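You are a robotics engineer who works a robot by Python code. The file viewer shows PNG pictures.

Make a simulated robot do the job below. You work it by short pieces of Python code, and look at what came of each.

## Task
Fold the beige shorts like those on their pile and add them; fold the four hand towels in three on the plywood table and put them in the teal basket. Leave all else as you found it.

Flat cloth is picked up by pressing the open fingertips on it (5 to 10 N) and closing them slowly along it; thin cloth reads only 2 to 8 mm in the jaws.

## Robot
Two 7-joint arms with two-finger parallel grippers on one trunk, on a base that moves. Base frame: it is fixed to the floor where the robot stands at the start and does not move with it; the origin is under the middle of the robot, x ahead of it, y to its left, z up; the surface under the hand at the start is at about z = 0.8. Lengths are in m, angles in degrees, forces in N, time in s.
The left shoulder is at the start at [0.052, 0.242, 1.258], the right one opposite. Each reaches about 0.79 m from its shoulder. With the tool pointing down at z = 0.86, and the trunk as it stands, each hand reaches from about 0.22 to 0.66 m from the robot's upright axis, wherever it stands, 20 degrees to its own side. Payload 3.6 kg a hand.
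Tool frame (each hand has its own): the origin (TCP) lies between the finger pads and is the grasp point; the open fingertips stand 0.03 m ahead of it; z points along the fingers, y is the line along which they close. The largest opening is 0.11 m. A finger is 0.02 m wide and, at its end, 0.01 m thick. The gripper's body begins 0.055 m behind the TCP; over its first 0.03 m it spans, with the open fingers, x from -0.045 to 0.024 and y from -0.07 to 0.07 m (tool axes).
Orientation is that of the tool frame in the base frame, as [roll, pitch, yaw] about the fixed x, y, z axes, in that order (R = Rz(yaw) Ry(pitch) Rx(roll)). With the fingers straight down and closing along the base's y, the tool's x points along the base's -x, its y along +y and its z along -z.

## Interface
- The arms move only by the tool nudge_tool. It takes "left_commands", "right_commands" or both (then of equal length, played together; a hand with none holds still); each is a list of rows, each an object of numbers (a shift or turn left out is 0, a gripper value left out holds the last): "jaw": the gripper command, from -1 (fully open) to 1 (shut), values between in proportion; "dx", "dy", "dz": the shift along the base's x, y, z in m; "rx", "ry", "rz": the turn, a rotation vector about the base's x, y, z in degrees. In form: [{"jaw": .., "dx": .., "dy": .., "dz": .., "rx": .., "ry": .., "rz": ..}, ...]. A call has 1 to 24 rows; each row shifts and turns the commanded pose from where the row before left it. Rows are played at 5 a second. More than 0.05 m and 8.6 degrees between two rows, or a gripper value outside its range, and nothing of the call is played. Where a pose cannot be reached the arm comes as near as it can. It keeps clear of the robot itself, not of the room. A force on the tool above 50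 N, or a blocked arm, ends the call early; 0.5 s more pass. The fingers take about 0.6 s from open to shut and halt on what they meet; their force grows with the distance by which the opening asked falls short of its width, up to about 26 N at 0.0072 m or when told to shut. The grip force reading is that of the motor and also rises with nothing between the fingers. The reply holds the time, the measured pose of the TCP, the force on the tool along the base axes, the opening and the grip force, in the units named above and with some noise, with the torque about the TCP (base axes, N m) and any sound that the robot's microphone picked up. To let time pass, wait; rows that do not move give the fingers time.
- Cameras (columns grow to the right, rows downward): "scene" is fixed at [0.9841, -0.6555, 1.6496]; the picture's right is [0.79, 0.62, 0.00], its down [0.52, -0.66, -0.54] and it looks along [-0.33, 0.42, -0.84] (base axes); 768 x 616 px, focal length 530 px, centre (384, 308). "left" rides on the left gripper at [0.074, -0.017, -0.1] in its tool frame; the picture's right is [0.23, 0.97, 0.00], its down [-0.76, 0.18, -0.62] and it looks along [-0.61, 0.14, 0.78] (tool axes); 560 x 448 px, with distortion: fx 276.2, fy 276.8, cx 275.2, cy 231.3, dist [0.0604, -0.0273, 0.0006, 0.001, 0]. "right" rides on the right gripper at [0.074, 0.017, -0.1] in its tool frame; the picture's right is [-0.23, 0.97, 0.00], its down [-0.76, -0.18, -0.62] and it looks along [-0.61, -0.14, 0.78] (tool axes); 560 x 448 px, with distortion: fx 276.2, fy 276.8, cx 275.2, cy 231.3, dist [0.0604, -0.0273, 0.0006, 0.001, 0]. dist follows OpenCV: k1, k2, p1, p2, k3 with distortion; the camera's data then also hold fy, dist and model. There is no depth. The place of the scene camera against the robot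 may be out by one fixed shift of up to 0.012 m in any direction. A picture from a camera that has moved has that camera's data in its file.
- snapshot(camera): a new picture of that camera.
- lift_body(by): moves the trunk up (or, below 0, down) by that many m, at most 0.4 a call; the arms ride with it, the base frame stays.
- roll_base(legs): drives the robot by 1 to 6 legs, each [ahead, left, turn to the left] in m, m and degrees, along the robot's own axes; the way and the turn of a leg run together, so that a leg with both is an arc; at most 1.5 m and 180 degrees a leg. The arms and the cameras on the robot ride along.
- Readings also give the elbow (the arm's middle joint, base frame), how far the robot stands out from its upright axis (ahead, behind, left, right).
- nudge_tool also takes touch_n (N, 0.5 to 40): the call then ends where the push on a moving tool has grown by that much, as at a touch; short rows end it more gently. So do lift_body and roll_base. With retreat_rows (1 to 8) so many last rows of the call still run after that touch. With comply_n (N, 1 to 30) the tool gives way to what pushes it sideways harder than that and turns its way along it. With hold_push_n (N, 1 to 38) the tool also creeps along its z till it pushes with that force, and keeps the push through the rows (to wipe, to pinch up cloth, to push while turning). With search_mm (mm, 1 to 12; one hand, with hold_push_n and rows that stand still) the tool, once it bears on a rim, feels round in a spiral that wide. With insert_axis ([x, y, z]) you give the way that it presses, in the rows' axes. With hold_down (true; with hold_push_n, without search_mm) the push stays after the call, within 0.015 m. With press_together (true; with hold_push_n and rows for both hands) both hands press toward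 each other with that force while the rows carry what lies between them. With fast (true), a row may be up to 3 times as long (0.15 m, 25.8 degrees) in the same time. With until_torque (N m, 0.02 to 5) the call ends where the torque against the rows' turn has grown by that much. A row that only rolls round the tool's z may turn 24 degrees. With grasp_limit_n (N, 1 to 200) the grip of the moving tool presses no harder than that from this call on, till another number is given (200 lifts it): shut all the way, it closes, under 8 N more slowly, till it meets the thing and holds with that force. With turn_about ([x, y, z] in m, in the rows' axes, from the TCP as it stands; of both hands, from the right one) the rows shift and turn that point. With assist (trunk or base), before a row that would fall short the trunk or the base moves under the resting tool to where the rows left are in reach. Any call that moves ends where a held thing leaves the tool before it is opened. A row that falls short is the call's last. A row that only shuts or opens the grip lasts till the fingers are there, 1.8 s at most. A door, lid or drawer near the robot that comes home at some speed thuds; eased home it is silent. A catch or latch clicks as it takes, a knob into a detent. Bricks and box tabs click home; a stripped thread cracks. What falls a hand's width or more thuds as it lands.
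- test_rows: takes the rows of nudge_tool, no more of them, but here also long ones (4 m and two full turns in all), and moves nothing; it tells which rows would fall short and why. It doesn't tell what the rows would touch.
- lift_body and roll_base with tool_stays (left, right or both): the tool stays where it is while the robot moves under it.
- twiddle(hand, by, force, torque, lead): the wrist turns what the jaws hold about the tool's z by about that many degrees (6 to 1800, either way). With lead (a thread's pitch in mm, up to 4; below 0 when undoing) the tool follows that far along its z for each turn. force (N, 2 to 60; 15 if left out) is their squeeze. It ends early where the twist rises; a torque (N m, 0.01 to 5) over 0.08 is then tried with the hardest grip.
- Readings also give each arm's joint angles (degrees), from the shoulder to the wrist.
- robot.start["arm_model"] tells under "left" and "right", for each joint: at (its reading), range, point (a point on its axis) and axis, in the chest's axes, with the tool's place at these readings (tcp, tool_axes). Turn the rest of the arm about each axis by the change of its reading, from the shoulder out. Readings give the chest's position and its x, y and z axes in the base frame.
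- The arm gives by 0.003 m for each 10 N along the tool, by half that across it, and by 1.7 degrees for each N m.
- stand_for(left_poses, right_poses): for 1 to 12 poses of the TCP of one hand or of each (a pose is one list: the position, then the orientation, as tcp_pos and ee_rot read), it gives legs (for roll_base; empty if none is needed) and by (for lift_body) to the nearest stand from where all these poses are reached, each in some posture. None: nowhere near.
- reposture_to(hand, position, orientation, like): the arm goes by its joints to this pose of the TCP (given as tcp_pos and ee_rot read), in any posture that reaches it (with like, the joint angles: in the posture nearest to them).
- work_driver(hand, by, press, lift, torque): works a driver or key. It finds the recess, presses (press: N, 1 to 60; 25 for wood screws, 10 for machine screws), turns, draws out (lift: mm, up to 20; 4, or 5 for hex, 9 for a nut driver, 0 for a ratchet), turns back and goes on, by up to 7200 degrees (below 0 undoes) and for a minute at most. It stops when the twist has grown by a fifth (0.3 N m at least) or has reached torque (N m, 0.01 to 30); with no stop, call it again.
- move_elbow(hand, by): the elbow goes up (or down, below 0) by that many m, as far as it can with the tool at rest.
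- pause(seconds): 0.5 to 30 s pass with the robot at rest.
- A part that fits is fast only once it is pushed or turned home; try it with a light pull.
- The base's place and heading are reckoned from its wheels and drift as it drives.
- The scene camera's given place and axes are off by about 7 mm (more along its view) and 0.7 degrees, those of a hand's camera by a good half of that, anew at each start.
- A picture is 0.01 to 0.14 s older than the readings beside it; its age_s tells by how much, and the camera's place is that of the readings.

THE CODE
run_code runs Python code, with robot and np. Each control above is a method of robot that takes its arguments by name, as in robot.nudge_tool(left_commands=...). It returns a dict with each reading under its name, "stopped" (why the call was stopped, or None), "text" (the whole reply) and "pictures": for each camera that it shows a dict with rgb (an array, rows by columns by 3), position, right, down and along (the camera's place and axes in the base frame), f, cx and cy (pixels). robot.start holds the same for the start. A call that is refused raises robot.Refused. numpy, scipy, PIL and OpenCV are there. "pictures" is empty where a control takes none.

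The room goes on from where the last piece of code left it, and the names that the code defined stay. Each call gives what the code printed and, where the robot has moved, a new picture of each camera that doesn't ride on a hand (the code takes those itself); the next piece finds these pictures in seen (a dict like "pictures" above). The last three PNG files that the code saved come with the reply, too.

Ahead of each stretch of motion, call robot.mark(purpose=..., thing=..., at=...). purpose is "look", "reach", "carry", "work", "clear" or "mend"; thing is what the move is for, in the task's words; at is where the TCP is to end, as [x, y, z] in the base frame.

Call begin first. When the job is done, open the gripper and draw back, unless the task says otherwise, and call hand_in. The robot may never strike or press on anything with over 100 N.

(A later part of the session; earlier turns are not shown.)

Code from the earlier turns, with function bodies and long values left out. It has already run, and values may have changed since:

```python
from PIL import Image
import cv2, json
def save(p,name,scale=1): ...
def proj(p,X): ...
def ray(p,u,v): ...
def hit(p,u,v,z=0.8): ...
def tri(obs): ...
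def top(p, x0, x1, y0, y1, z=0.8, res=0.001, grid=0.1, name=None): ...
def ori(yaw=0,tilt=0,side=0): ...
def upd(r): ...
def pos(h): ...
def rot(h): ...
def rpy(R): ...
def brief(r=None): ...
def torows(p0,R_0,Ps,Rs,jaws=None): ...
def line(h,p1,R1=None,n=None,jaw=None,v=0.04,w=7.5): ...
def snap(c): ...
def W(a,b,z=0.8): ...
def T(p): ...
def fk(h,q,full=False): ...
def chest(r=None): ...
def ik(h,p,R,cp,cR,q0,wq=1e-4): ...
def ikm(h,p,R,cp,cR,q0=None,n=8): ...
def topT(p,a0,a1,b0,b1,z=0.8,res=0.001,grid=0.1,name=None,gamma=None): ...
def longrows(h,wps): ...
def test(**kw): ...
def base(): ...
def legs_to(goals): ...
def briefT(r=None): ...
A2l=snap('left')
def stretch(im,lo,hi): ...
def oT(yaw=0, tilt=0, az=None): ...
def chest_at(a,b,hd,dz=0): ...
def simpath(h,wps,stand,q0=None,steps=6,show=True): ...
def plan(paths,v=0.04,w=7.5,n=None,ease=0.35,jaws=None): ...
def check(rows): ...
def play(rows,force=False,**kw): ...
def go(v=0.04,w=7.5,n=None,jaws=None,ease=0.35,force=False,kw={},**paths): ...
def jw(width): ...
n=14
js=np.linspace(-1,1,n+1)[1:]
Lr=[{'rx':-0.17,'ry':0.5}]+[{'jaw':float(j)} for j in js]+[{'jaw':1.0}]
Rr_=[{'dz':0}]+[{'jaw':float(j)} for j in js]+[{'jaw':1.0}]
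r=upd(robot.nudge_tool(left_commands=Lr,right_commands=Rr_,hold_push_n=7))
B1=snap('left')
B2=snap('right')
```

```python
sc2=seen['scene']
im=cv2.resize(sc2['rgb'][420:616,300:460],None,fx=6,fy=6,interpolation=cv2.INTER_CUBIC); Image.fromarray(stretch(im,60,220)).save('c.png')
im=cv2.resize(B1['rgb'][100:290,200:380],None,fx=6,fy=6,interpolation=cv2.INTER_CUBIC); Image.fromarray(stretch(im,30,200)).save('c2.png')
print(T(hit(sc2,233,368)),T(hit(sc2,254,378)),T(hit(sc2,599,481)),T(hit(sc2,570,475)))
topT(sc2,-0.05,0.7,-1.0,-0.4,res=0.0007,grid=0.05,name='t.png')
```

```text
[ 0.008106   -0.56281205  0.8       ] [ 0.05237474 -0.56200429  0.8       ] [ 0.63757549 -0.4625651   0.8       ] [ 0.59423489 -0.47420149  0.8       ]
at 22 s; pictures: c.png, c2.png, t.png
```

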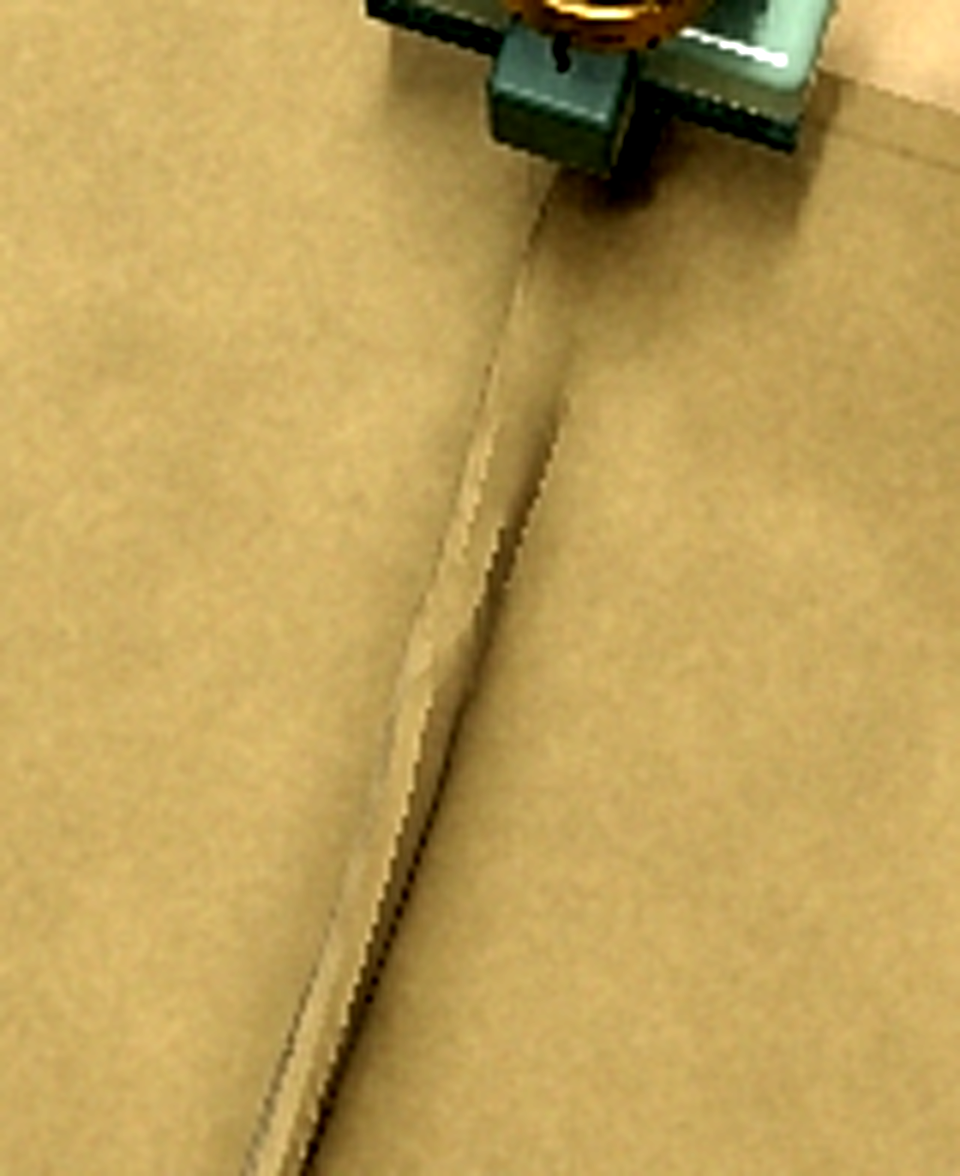

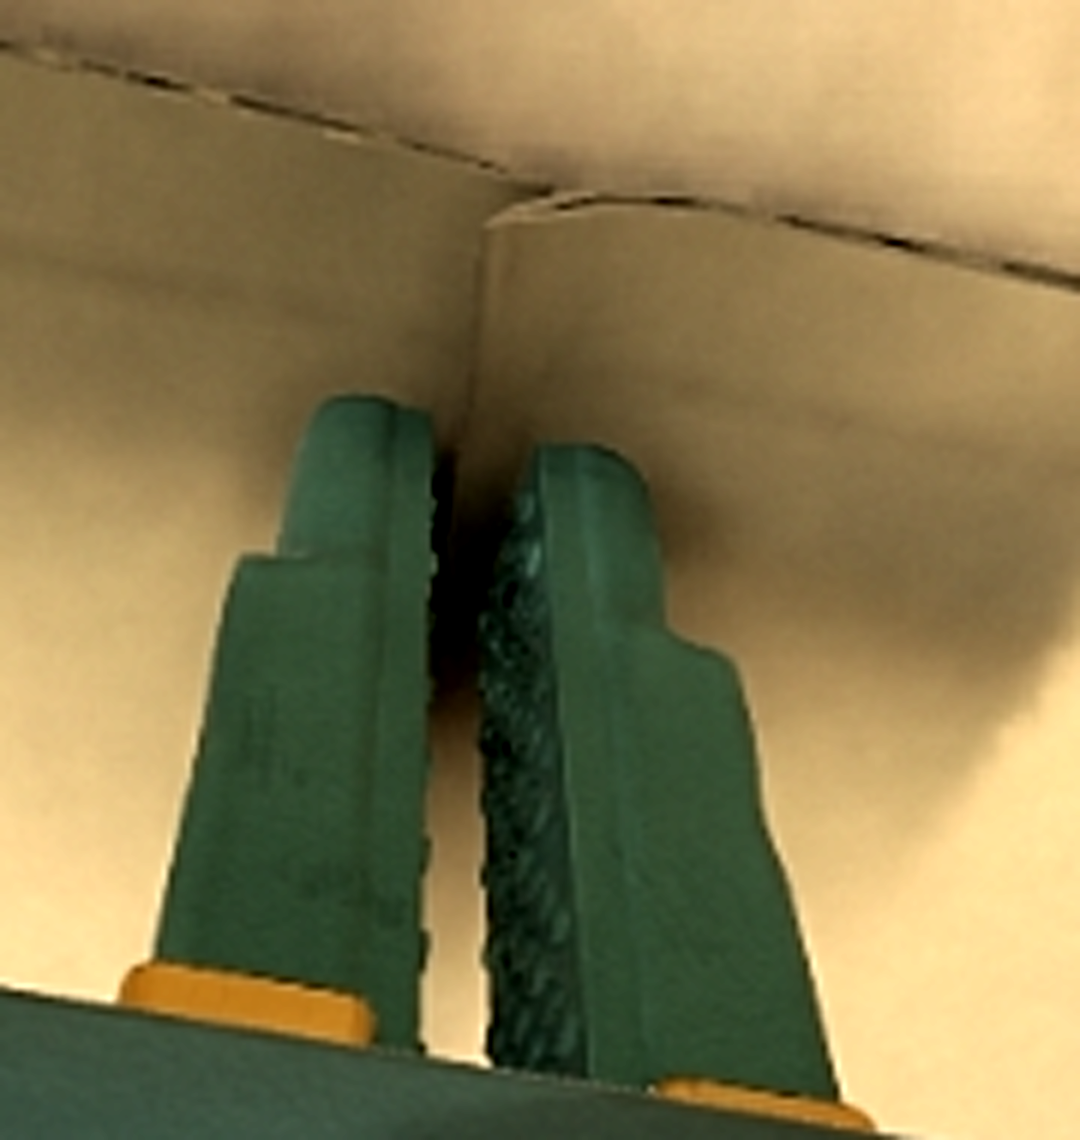

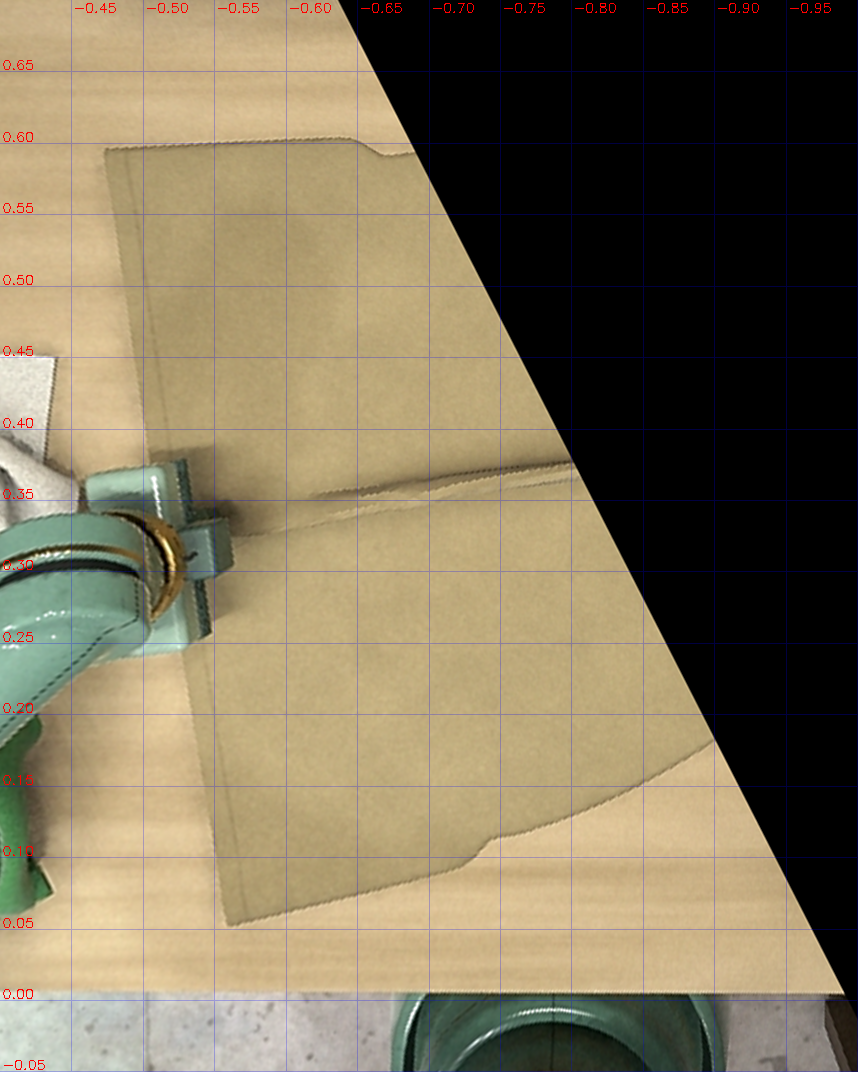

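```python
robot.mark(purpose='mend',thing='the beige shorts',at=list(W(0.3195,-0.593,0.832)))
rows=plan({'left':[(W(0.312,-0.543,0.862),None),(W(0.3195,-0.588,0.865),None),(W(0.3195,-0.593,0.84),None)]},v=0.016,ease=0.2,jaws={'left':lambda s: jw(0.0074) if s<0.2 else jw(0.07)})
rows['right']=[{'jaw':1.0,'dx':0,'dy':0,'dz':0,'rx':0,'ry':0,'rz':0}]*len(rows['left'])
play(rows); briefT()
def pinch(hs,w0,f=7,pre=5,rate=0.008):
    n=int(np.ceil(w0/rate)); js=np.linspace(jw(w0),1,n+1)[1:]
    rows=[{'dz':0}]*pre+[{'jaw':float(j)} for j in js]
    r=upd(robot.nudge_tool(**{h+'_commands':rows for h in hs},hold_push_n=f))
    if r['stopped']:
        print('STOP',r['stopped'])
    return r
B1=snap('left');save(B1,'l0.png',2)
pinch(['left'],0.07,f=8); briefT()
B1=snap('left');B2=snap('right');save(B1,'l.png',2)
```

```text
t 23.9 stopped None baseT [-0.22 -0.78] 0.9 chestz 1.1791
  left [ 0.3203 -0.5932  0.8394] [180.0, 0.2, 110.1] F [0.1, 0.2, 0.4] w 0.0701 g 0.0 elb [ 0.11 -0.4   1.07] q [  76.   31.  -82.   80.  103. -100.   -2.]
  right [ 0.3806 -0.9414  0.8334] [179.6, -0.3, 109.9] F [-0.1, 0.1, 3.1] w 0.0057 g 25.9 elb [ 0.15 -1.1   1.1 ] q [  84.   21.  -93.   59. -124.   90.  -85.]
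t 27.6 stopped None baseT [-0.22 -0.78] 0.9 chestz 1.1792
  left [ 0.3205 -0.594   0.8316] [179.7, 0.3, 110.0] F [0.3, 0.0, 9.6] w 0.0125 g 25.0 elb [ 0.11 -0.4   1.07] q [ 76.  30. -82.  79. 101. -99.  -3.]
  right [ 0.3803 -0.9414  0.8334] [179.6, -0.3, 109.9] F [0.2, 0.3, 3.3] w 0.0057 g 25.9 elb [ 0.15 -1.1   1.1 ] q [  84.   21.  -93.   59. -124.   90.  -85.]
at 28 s; pictures: scene, l0.png, l.png
```

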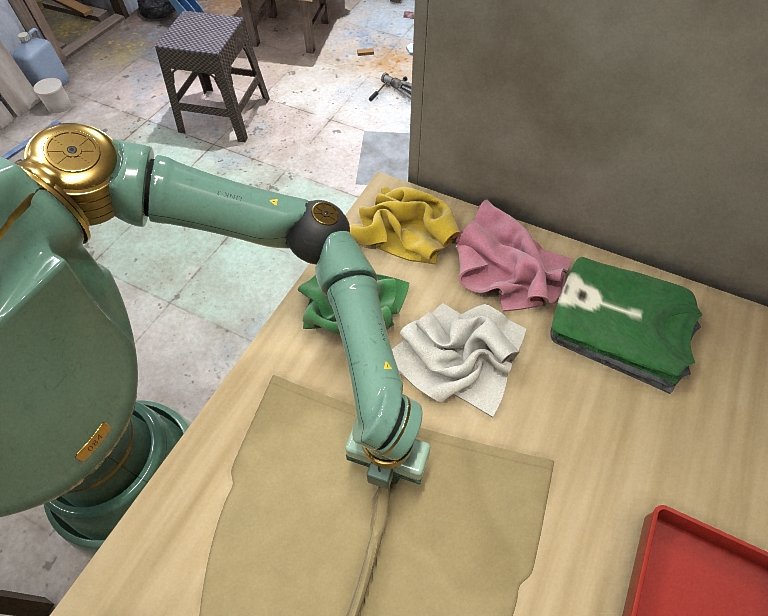

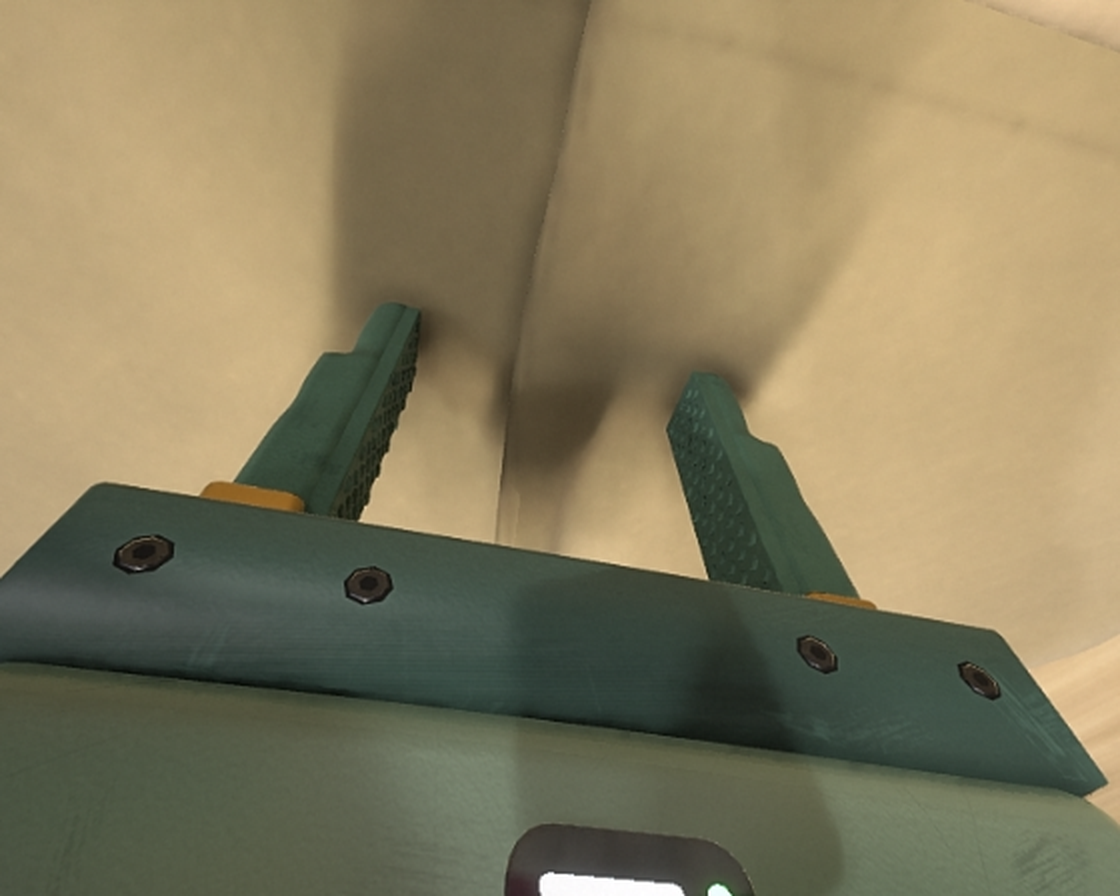

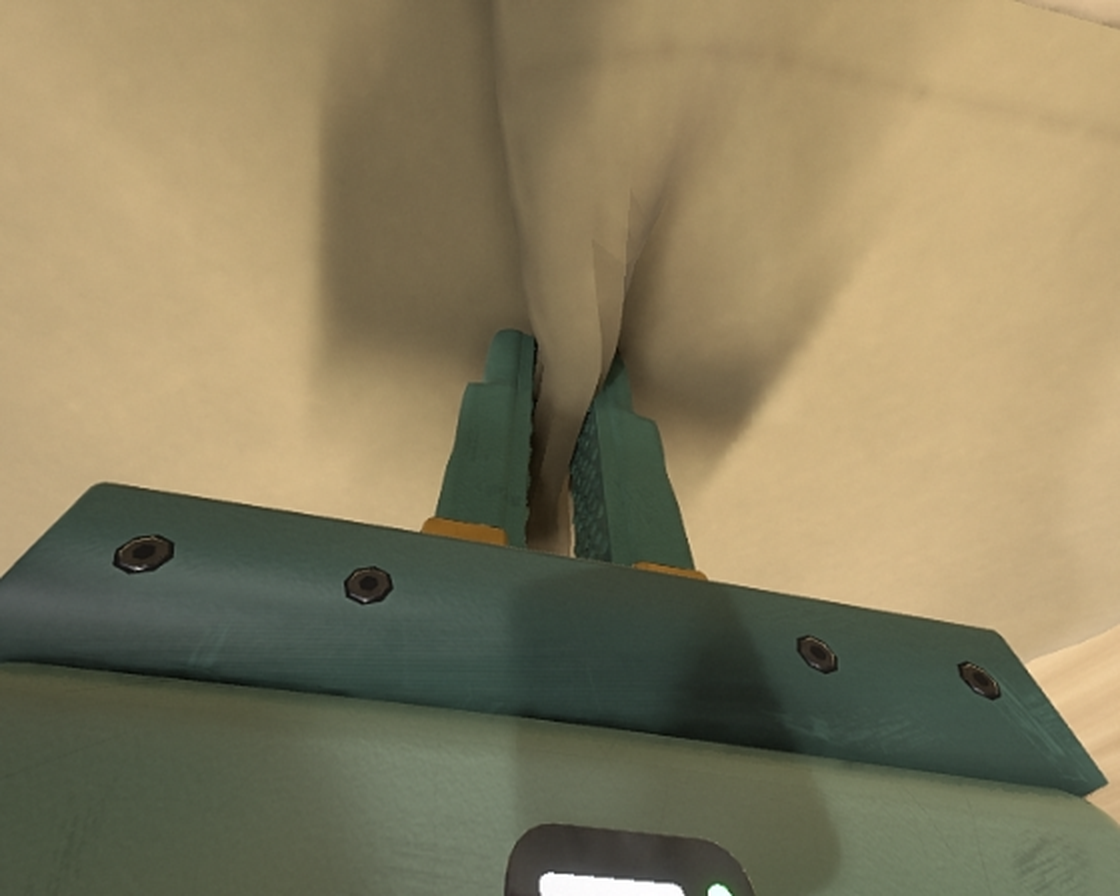

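```python
robot.mark(purpose='work',thing='the beige shorts',at=list(W(0.125,-0.975,1.11)))
pl=T(pos('left'));pr=T(pos('right'))
rows=plan({'left':[(W(pl[0],pl[1]+0.001,0.92),None),(W(pl[0]-0.02,pl[1],1.06),None),(W(pl[0]-0.12,pl[1]-0.01,1.10),None),(W(pl[0]-0.245,pl[1]-0.02,1.095),None)],
           'right':[(W(pr[0],pr[1]-0.001,0.93),None),(W(pr[0]-0.02,pr[1]-0.002,1.075),None),(W(pr[0]-0.12,pr[1]-0.012,1.115),None),(W(pr[0]-0.245,pr[1]-0.022,1.11),None)]},v=0.025)
print(len(rows['left']),check(rows))
k=13
play({h:r_[:k] for h,r_ in rows.items()}); briefT()
rest={h:r_[k:] for h,r_ in rows.items()}
B1=snap('left');B2=snap('right');save(B1,'l.png',2);save(B2,'r.png',2)
```

```text
21 every row is in reach
t 30.6 stopped None baseT [-0.22 -0.78] 0.9 chestz 1.1786
  left [ 0.2414 -0.5989  1.0895] [179.7, 0.2, 110.0] F [0.4, -2.1, -1.4] w 0.012 g 23.7 elb [ 0.1  -0.35  1.23] q [ 110.   41.  -86.  106.  144. -122.   26.]
  right [ 0.302  -0.9497  1.1068] [179.6, -0.5, 109.7] F [-0.4, 2.4, -0.8] w 0.0057 g 26.8 elb [ 0.12 -1.17  1.25] q [ 115.   35.  -92.   90. -117.  120.  -83.]
at 31 s; pictures: scene, l.png, r.png
```

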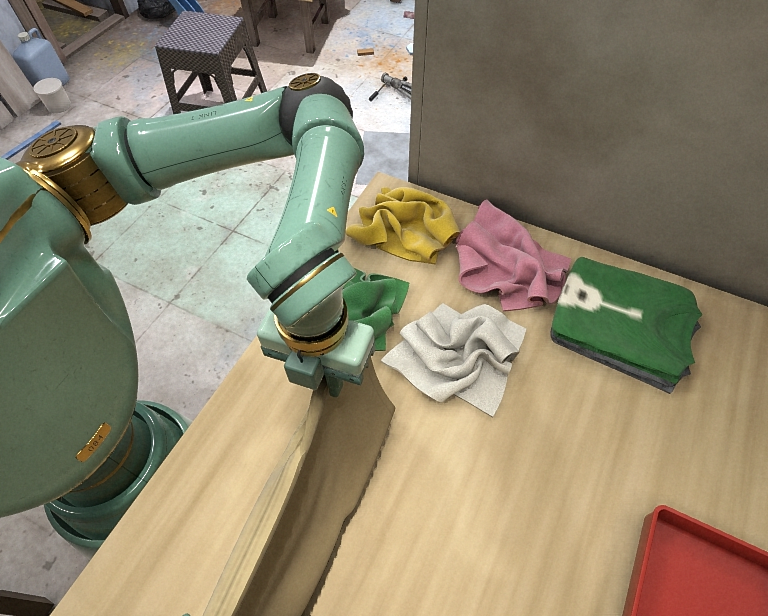

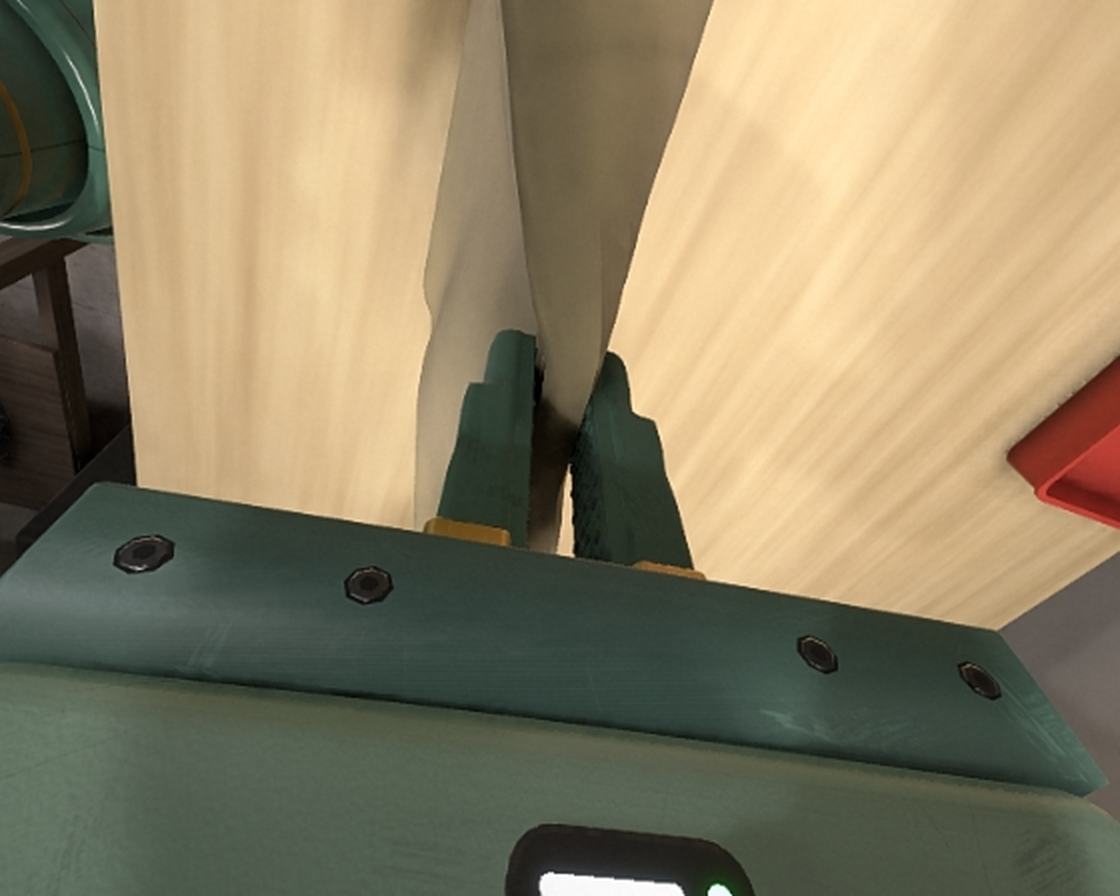

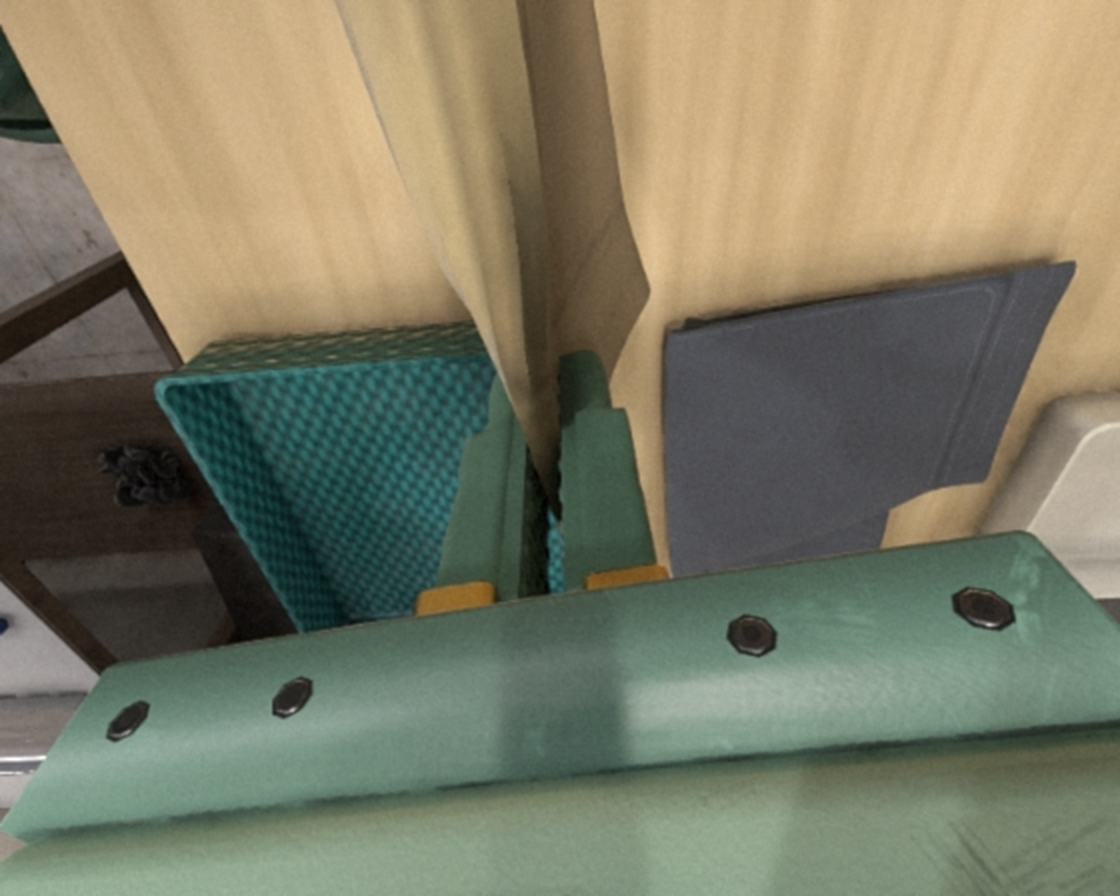

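```python
s3=seen['scene']
for uv in [(395,405),(358,505),(345,520),(312,616)]: print([T(hit(s3,*uv,z)).round(3) for z in (0.8,0.82)])
print('near',[T(hit(B1,u/2,v/2,0.81)).round(3) for u,v in [(470,0),(425,290),(415,500)]])
print('far',[T(hit(B1,u/2,v/2,0.81)).round(3) for u,v in [(712,0),(650,200)]])
print('waist far corner',[T(hit(B2,650/2,290/2,z)).round(3) for z in (0.9,0.92,0.94)])
PILE1=B2
topT(B2,0.0,0.75,-1.45,-0.9,z=0.825,res=0.0007,grid=0.05,name='t.png')
print(test(left=[(W(0.05,-0.61,1.09),None or rot('left'))],right=[(W(0.10,-0.963,1.105),rot('right'))]))
print(test(left=[(W(0.2,-0.61,1.0),rot('left')),(W(0.39,-0.59,0.845),rot('left'))],right=[(W(0.24,-0.963,1.0),rot('right')),(W(0.43,-0.943,0.845),rot('right'))]))
```

```text
[array([ 0.295, -0.495,  0.8  ]), array([ 0.298, -0.502,  0.82 ])]
[array([ 0.317, -0.667,  0.8  ]), array([ 0.32, -0.67,  0.82])]
[array([ 0.31 , -0.695,  0.8  ]), array([ 0.313, -0.698,  0.82 ])]
[array([ 0.331, -0.826,  0.8  ]), array([ 0.333, -0.825,  0.82 ])]
near [array([ 0.175, -0.54 ,  0.81 ]), array([ 0.189, -0.698,  0.81 ]), array([ 0.229, -0.896,  0.81 ])]
far [array([ 0.292, -0.494,  0.81 ]), array([ 0.308, -0.589,  0.81 ])]
waist far corner [array([ 0.355, -0.997,  0.9  ]), array([ 0.352, -0.99 ,  0.92 ]), array([ 0.349, -0.982,  0.94 ])]
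left hand would fall short: row 1 (row 1: joint 4 at its end (1 is at the shoulder); short by 0.005 m and 0.0 degrees; the last pose is in reach with the trunk moved by -0.05 m; with assist the robot looks for a place from which the rows are in reach)
every row is in reach
at 35 s; pictures: scene, t.png
```

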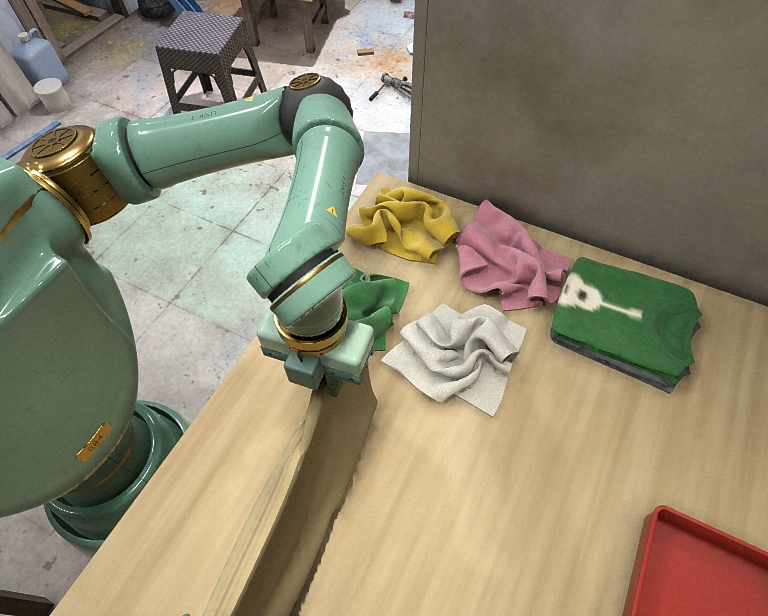

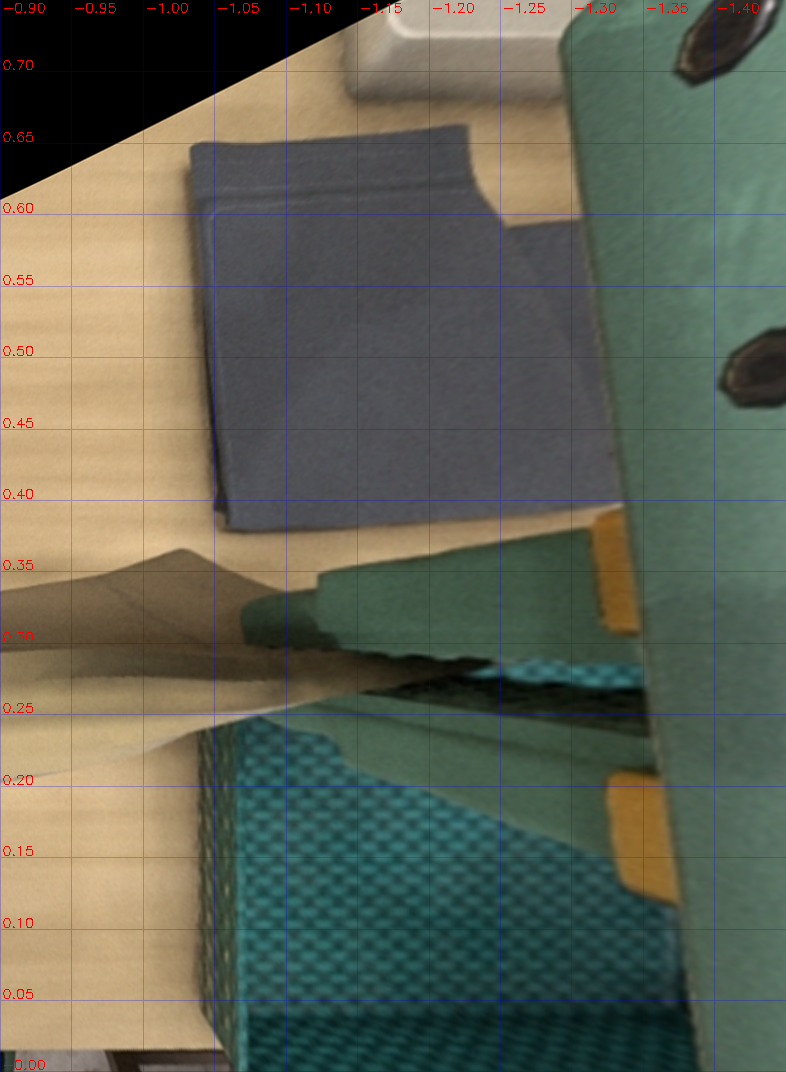

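```python
robot.mark(purpose='work',thing='the beige shorts',at=list(W(0.43,-0.938,0.848)))
def pair(l,da=0.052,db=-0.352,dz=0.015): return (W(*l),None),(W(l[0]+da,l[1]+db,l[2]+dz),None)
a_,b_=pair((0.07,-0.61,1.092))
go(v=0.03,left=[a_],right=[b_]); briefT()
wp=[pair((0.13,-0.605,1.057)),pair((0.25,-0.597,0.962),dz=0.012),pair((0.38,-0.588,0.848),dz=0.0)]
go(v=0.025,left=[w[0] for w in wp],right=[w[1] for w in wp]); briefT()
B1=snap('left');B2=snap('right');save(B1,'l.png',2);save(B2,'r.png',2)
```

```text
t 37.3 stopped None baseT [-0.22 -0.78] 0.9 chestz 1.1785
  left [ 0.0703 -0.6096  1.0908] [179.7, 0.2, 110.0] F [0.8, -1.7, -1.3] w 0.012 g 23.6 elb [ 0.06 -0.32  1.26] q [ 121.   48.  -86.  141.  151. -111.   48.]
  right [ 0.1222 -0.9614  1.1073] [179.8, -0.2, 109.7] F [-0.7, 2.0, -1.1] w 0.0057 g 25.6 elb [ 0.07 -1.24  1.24] q [ 115.   51.  -80.  132. -110.  123.  -56.]
t 42.2 stopped None baseT [-0.22 -0.78] 0.9 chestz 1.1789
  left [ 0.3801 -0.588   0.8495] [179.9, 0.1, 110.1] F [-0.4, -1.6, -0.6] w 0.012 g 23.5 elb [ 0.13 -0.44  1.08] q [ 80.  22. -82.  59. 105. -99. -15.]
  right [ 0.4318 -0.9405  0.8488] [179.9, -0.2, 109.9] F [-1.3, 1.6, -0.1] w 0.0057 g 26.0 elb [ 0.16 -1.02  1.11] q [  86.    6.  -94.   28. -118.   91. -103.]
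at 42 s; pictures: scene, l.png, r.png
```

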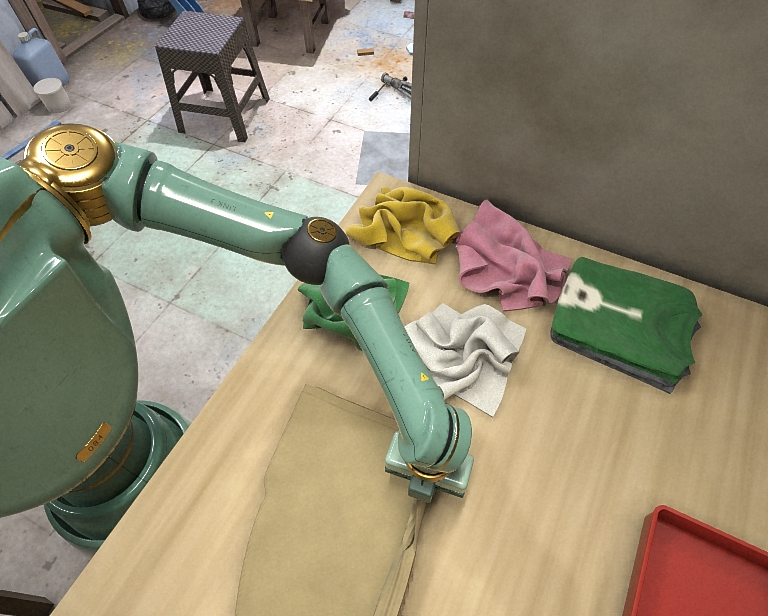

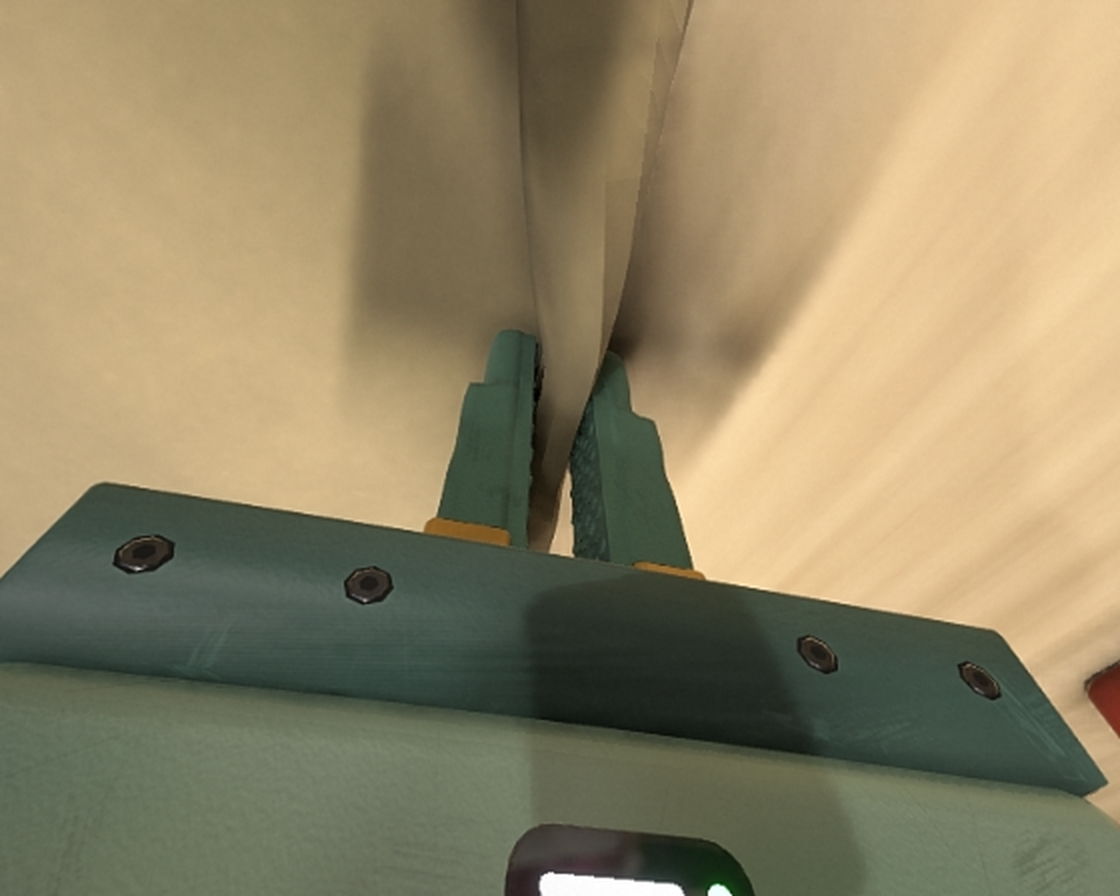

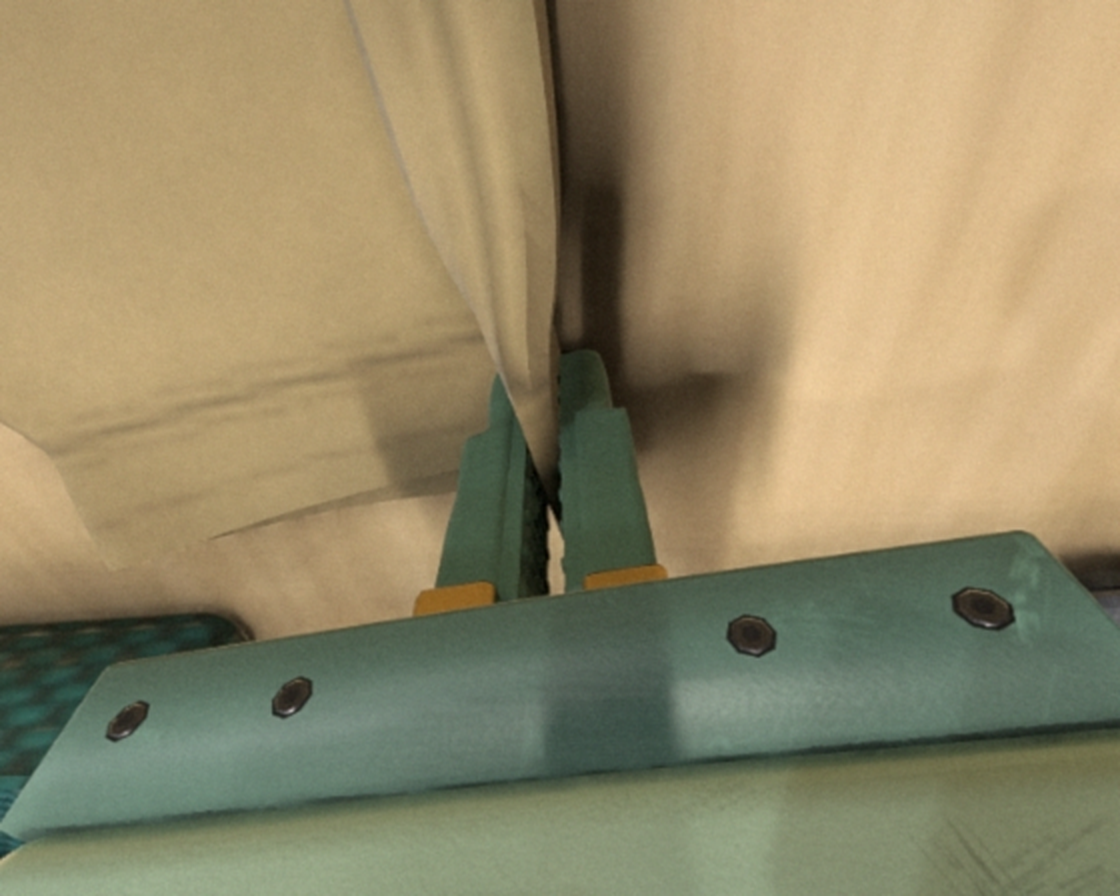

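```python
robot.mark(purpose='clear',thing='the beige shorts',at=list(W(0.44,-0.93,0.97)))
pl=T(pos('left'));pr=T(pos('right'))
ac=np.array([np.cos(np.radians(8.8)),np.sin(np.radians(8.8)),0])
def off(p,d,dz): q=p+ac*d; return W(q[0],q[1],p[2]+dz)
rows=plan({'left':[(off(pl,0.035,0.008),oT(-81.2,10)),(off(pl,0.06,0.05),oT(-81.2,20)),(off(pl,0.02,0.13),oT(-81.2,10))],
           'right':[(off(pr,0.03,0.012),oT(-81.2,14)),(off(pr,0.052,0.05),oT(-81.2,26)),(off(pr,0.01,0.13),oT(-81.2,10))]},v=0.014,w=4,ease=0.1,
           jaws={h:(lambda s: jw(min(0.085,0.012+0.075*s/0.26))) for h in ['left','right']})
print(len(rows['left']))
play(rows); briefT()
B1=snap('left');B2=snap('right');save(B1,'l.png',2);save(B2,'r.png',2)
```

```text
15
t 46.4 stopped None baseT [-0.22 -0.78] 0.9 chestz 1.1789
  left [ 0.3994 -0.5854  0.9793] [170.2, 1.6, 109.9] F [0.0, -0.4, 0.5] w 0.0844 g 0.1 elb [ 0.13 -0.41  1.14] q [  91.   28.  -78.   72.  108. -107.   -5.]
  right [ 0.4418 -0.9394  0.9783] [169.9, 1.3, 109.6] F [-0.4, 0.1, 0.2] w 0.0842 g 0.1 elb [ 0.16 -1.09  1.18] q [ 100.   19.  -95.   56. -121.   94.  -89.]
at 46 s; pictures: scene, l.png, r.png
```

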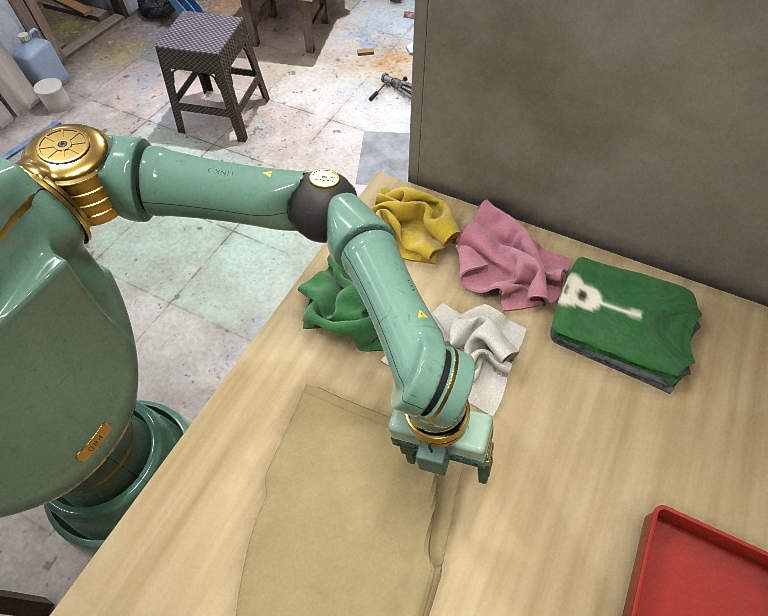

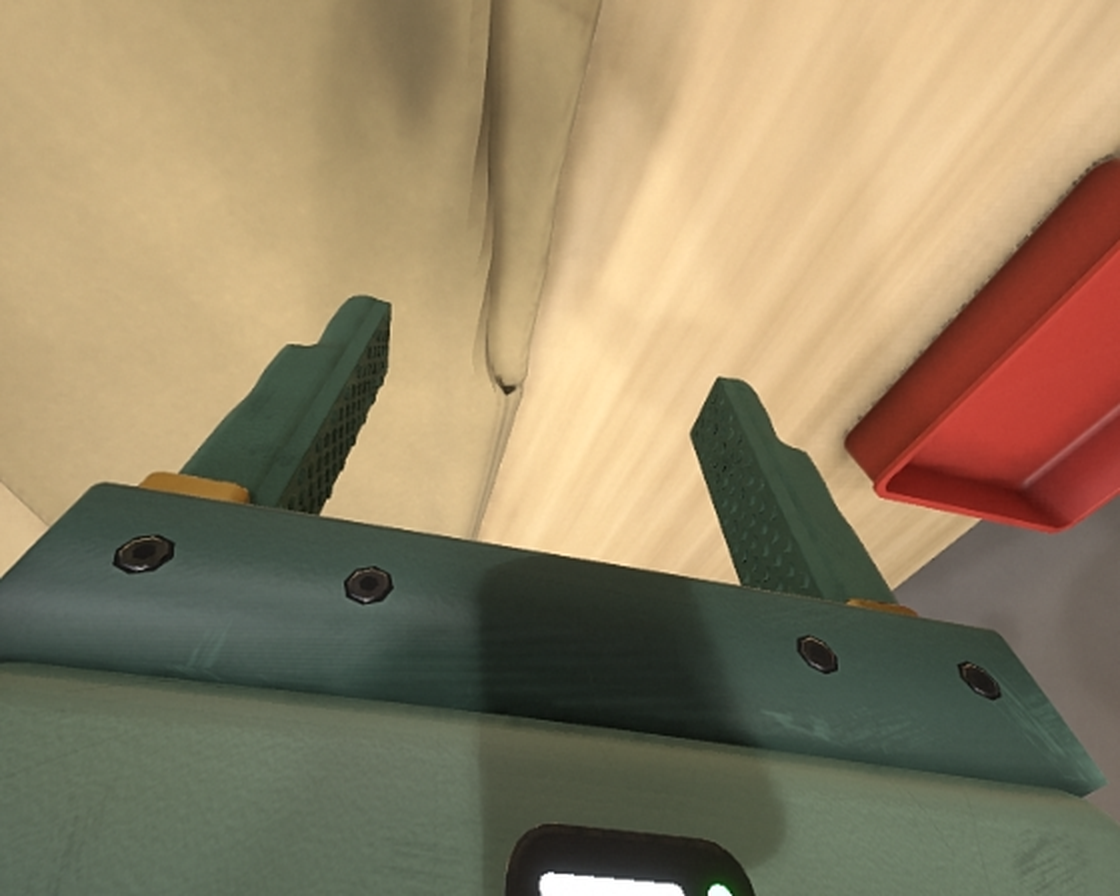

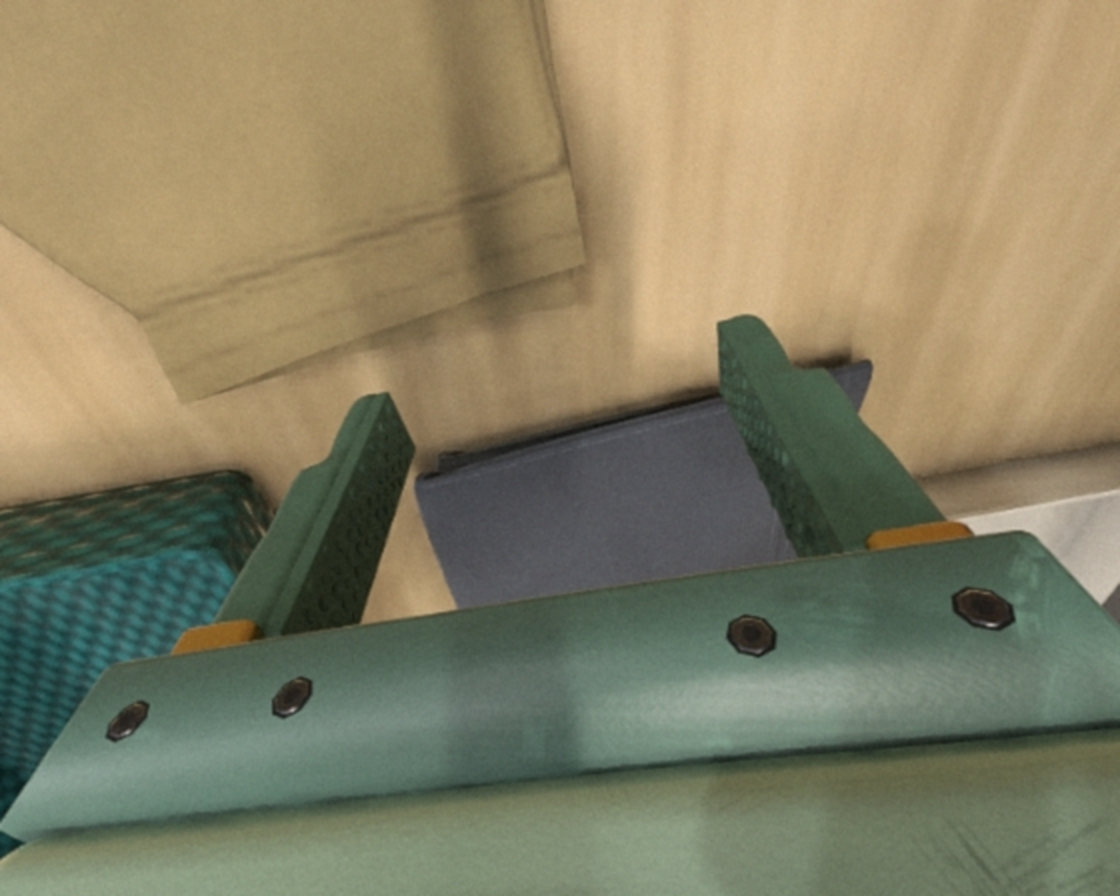

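```python
s4=seen['scene']
topT(s4,0.0,0.6,-1.05,-0.4,res=0.0007,grid=0.05,name='t.png')
topT(B2,0.15,0.7,-1.2,-0.8,z=0.803,res=0.0007,grid=0.05,name='t2.png')
topT(B1,0.1,0.6,-0.95,-0.45,z=0.803,res=0.0007,grid=0.05,name='t3.png')
```

```text
at 46 s; pictures: t.png, t2.png, t3.png
```

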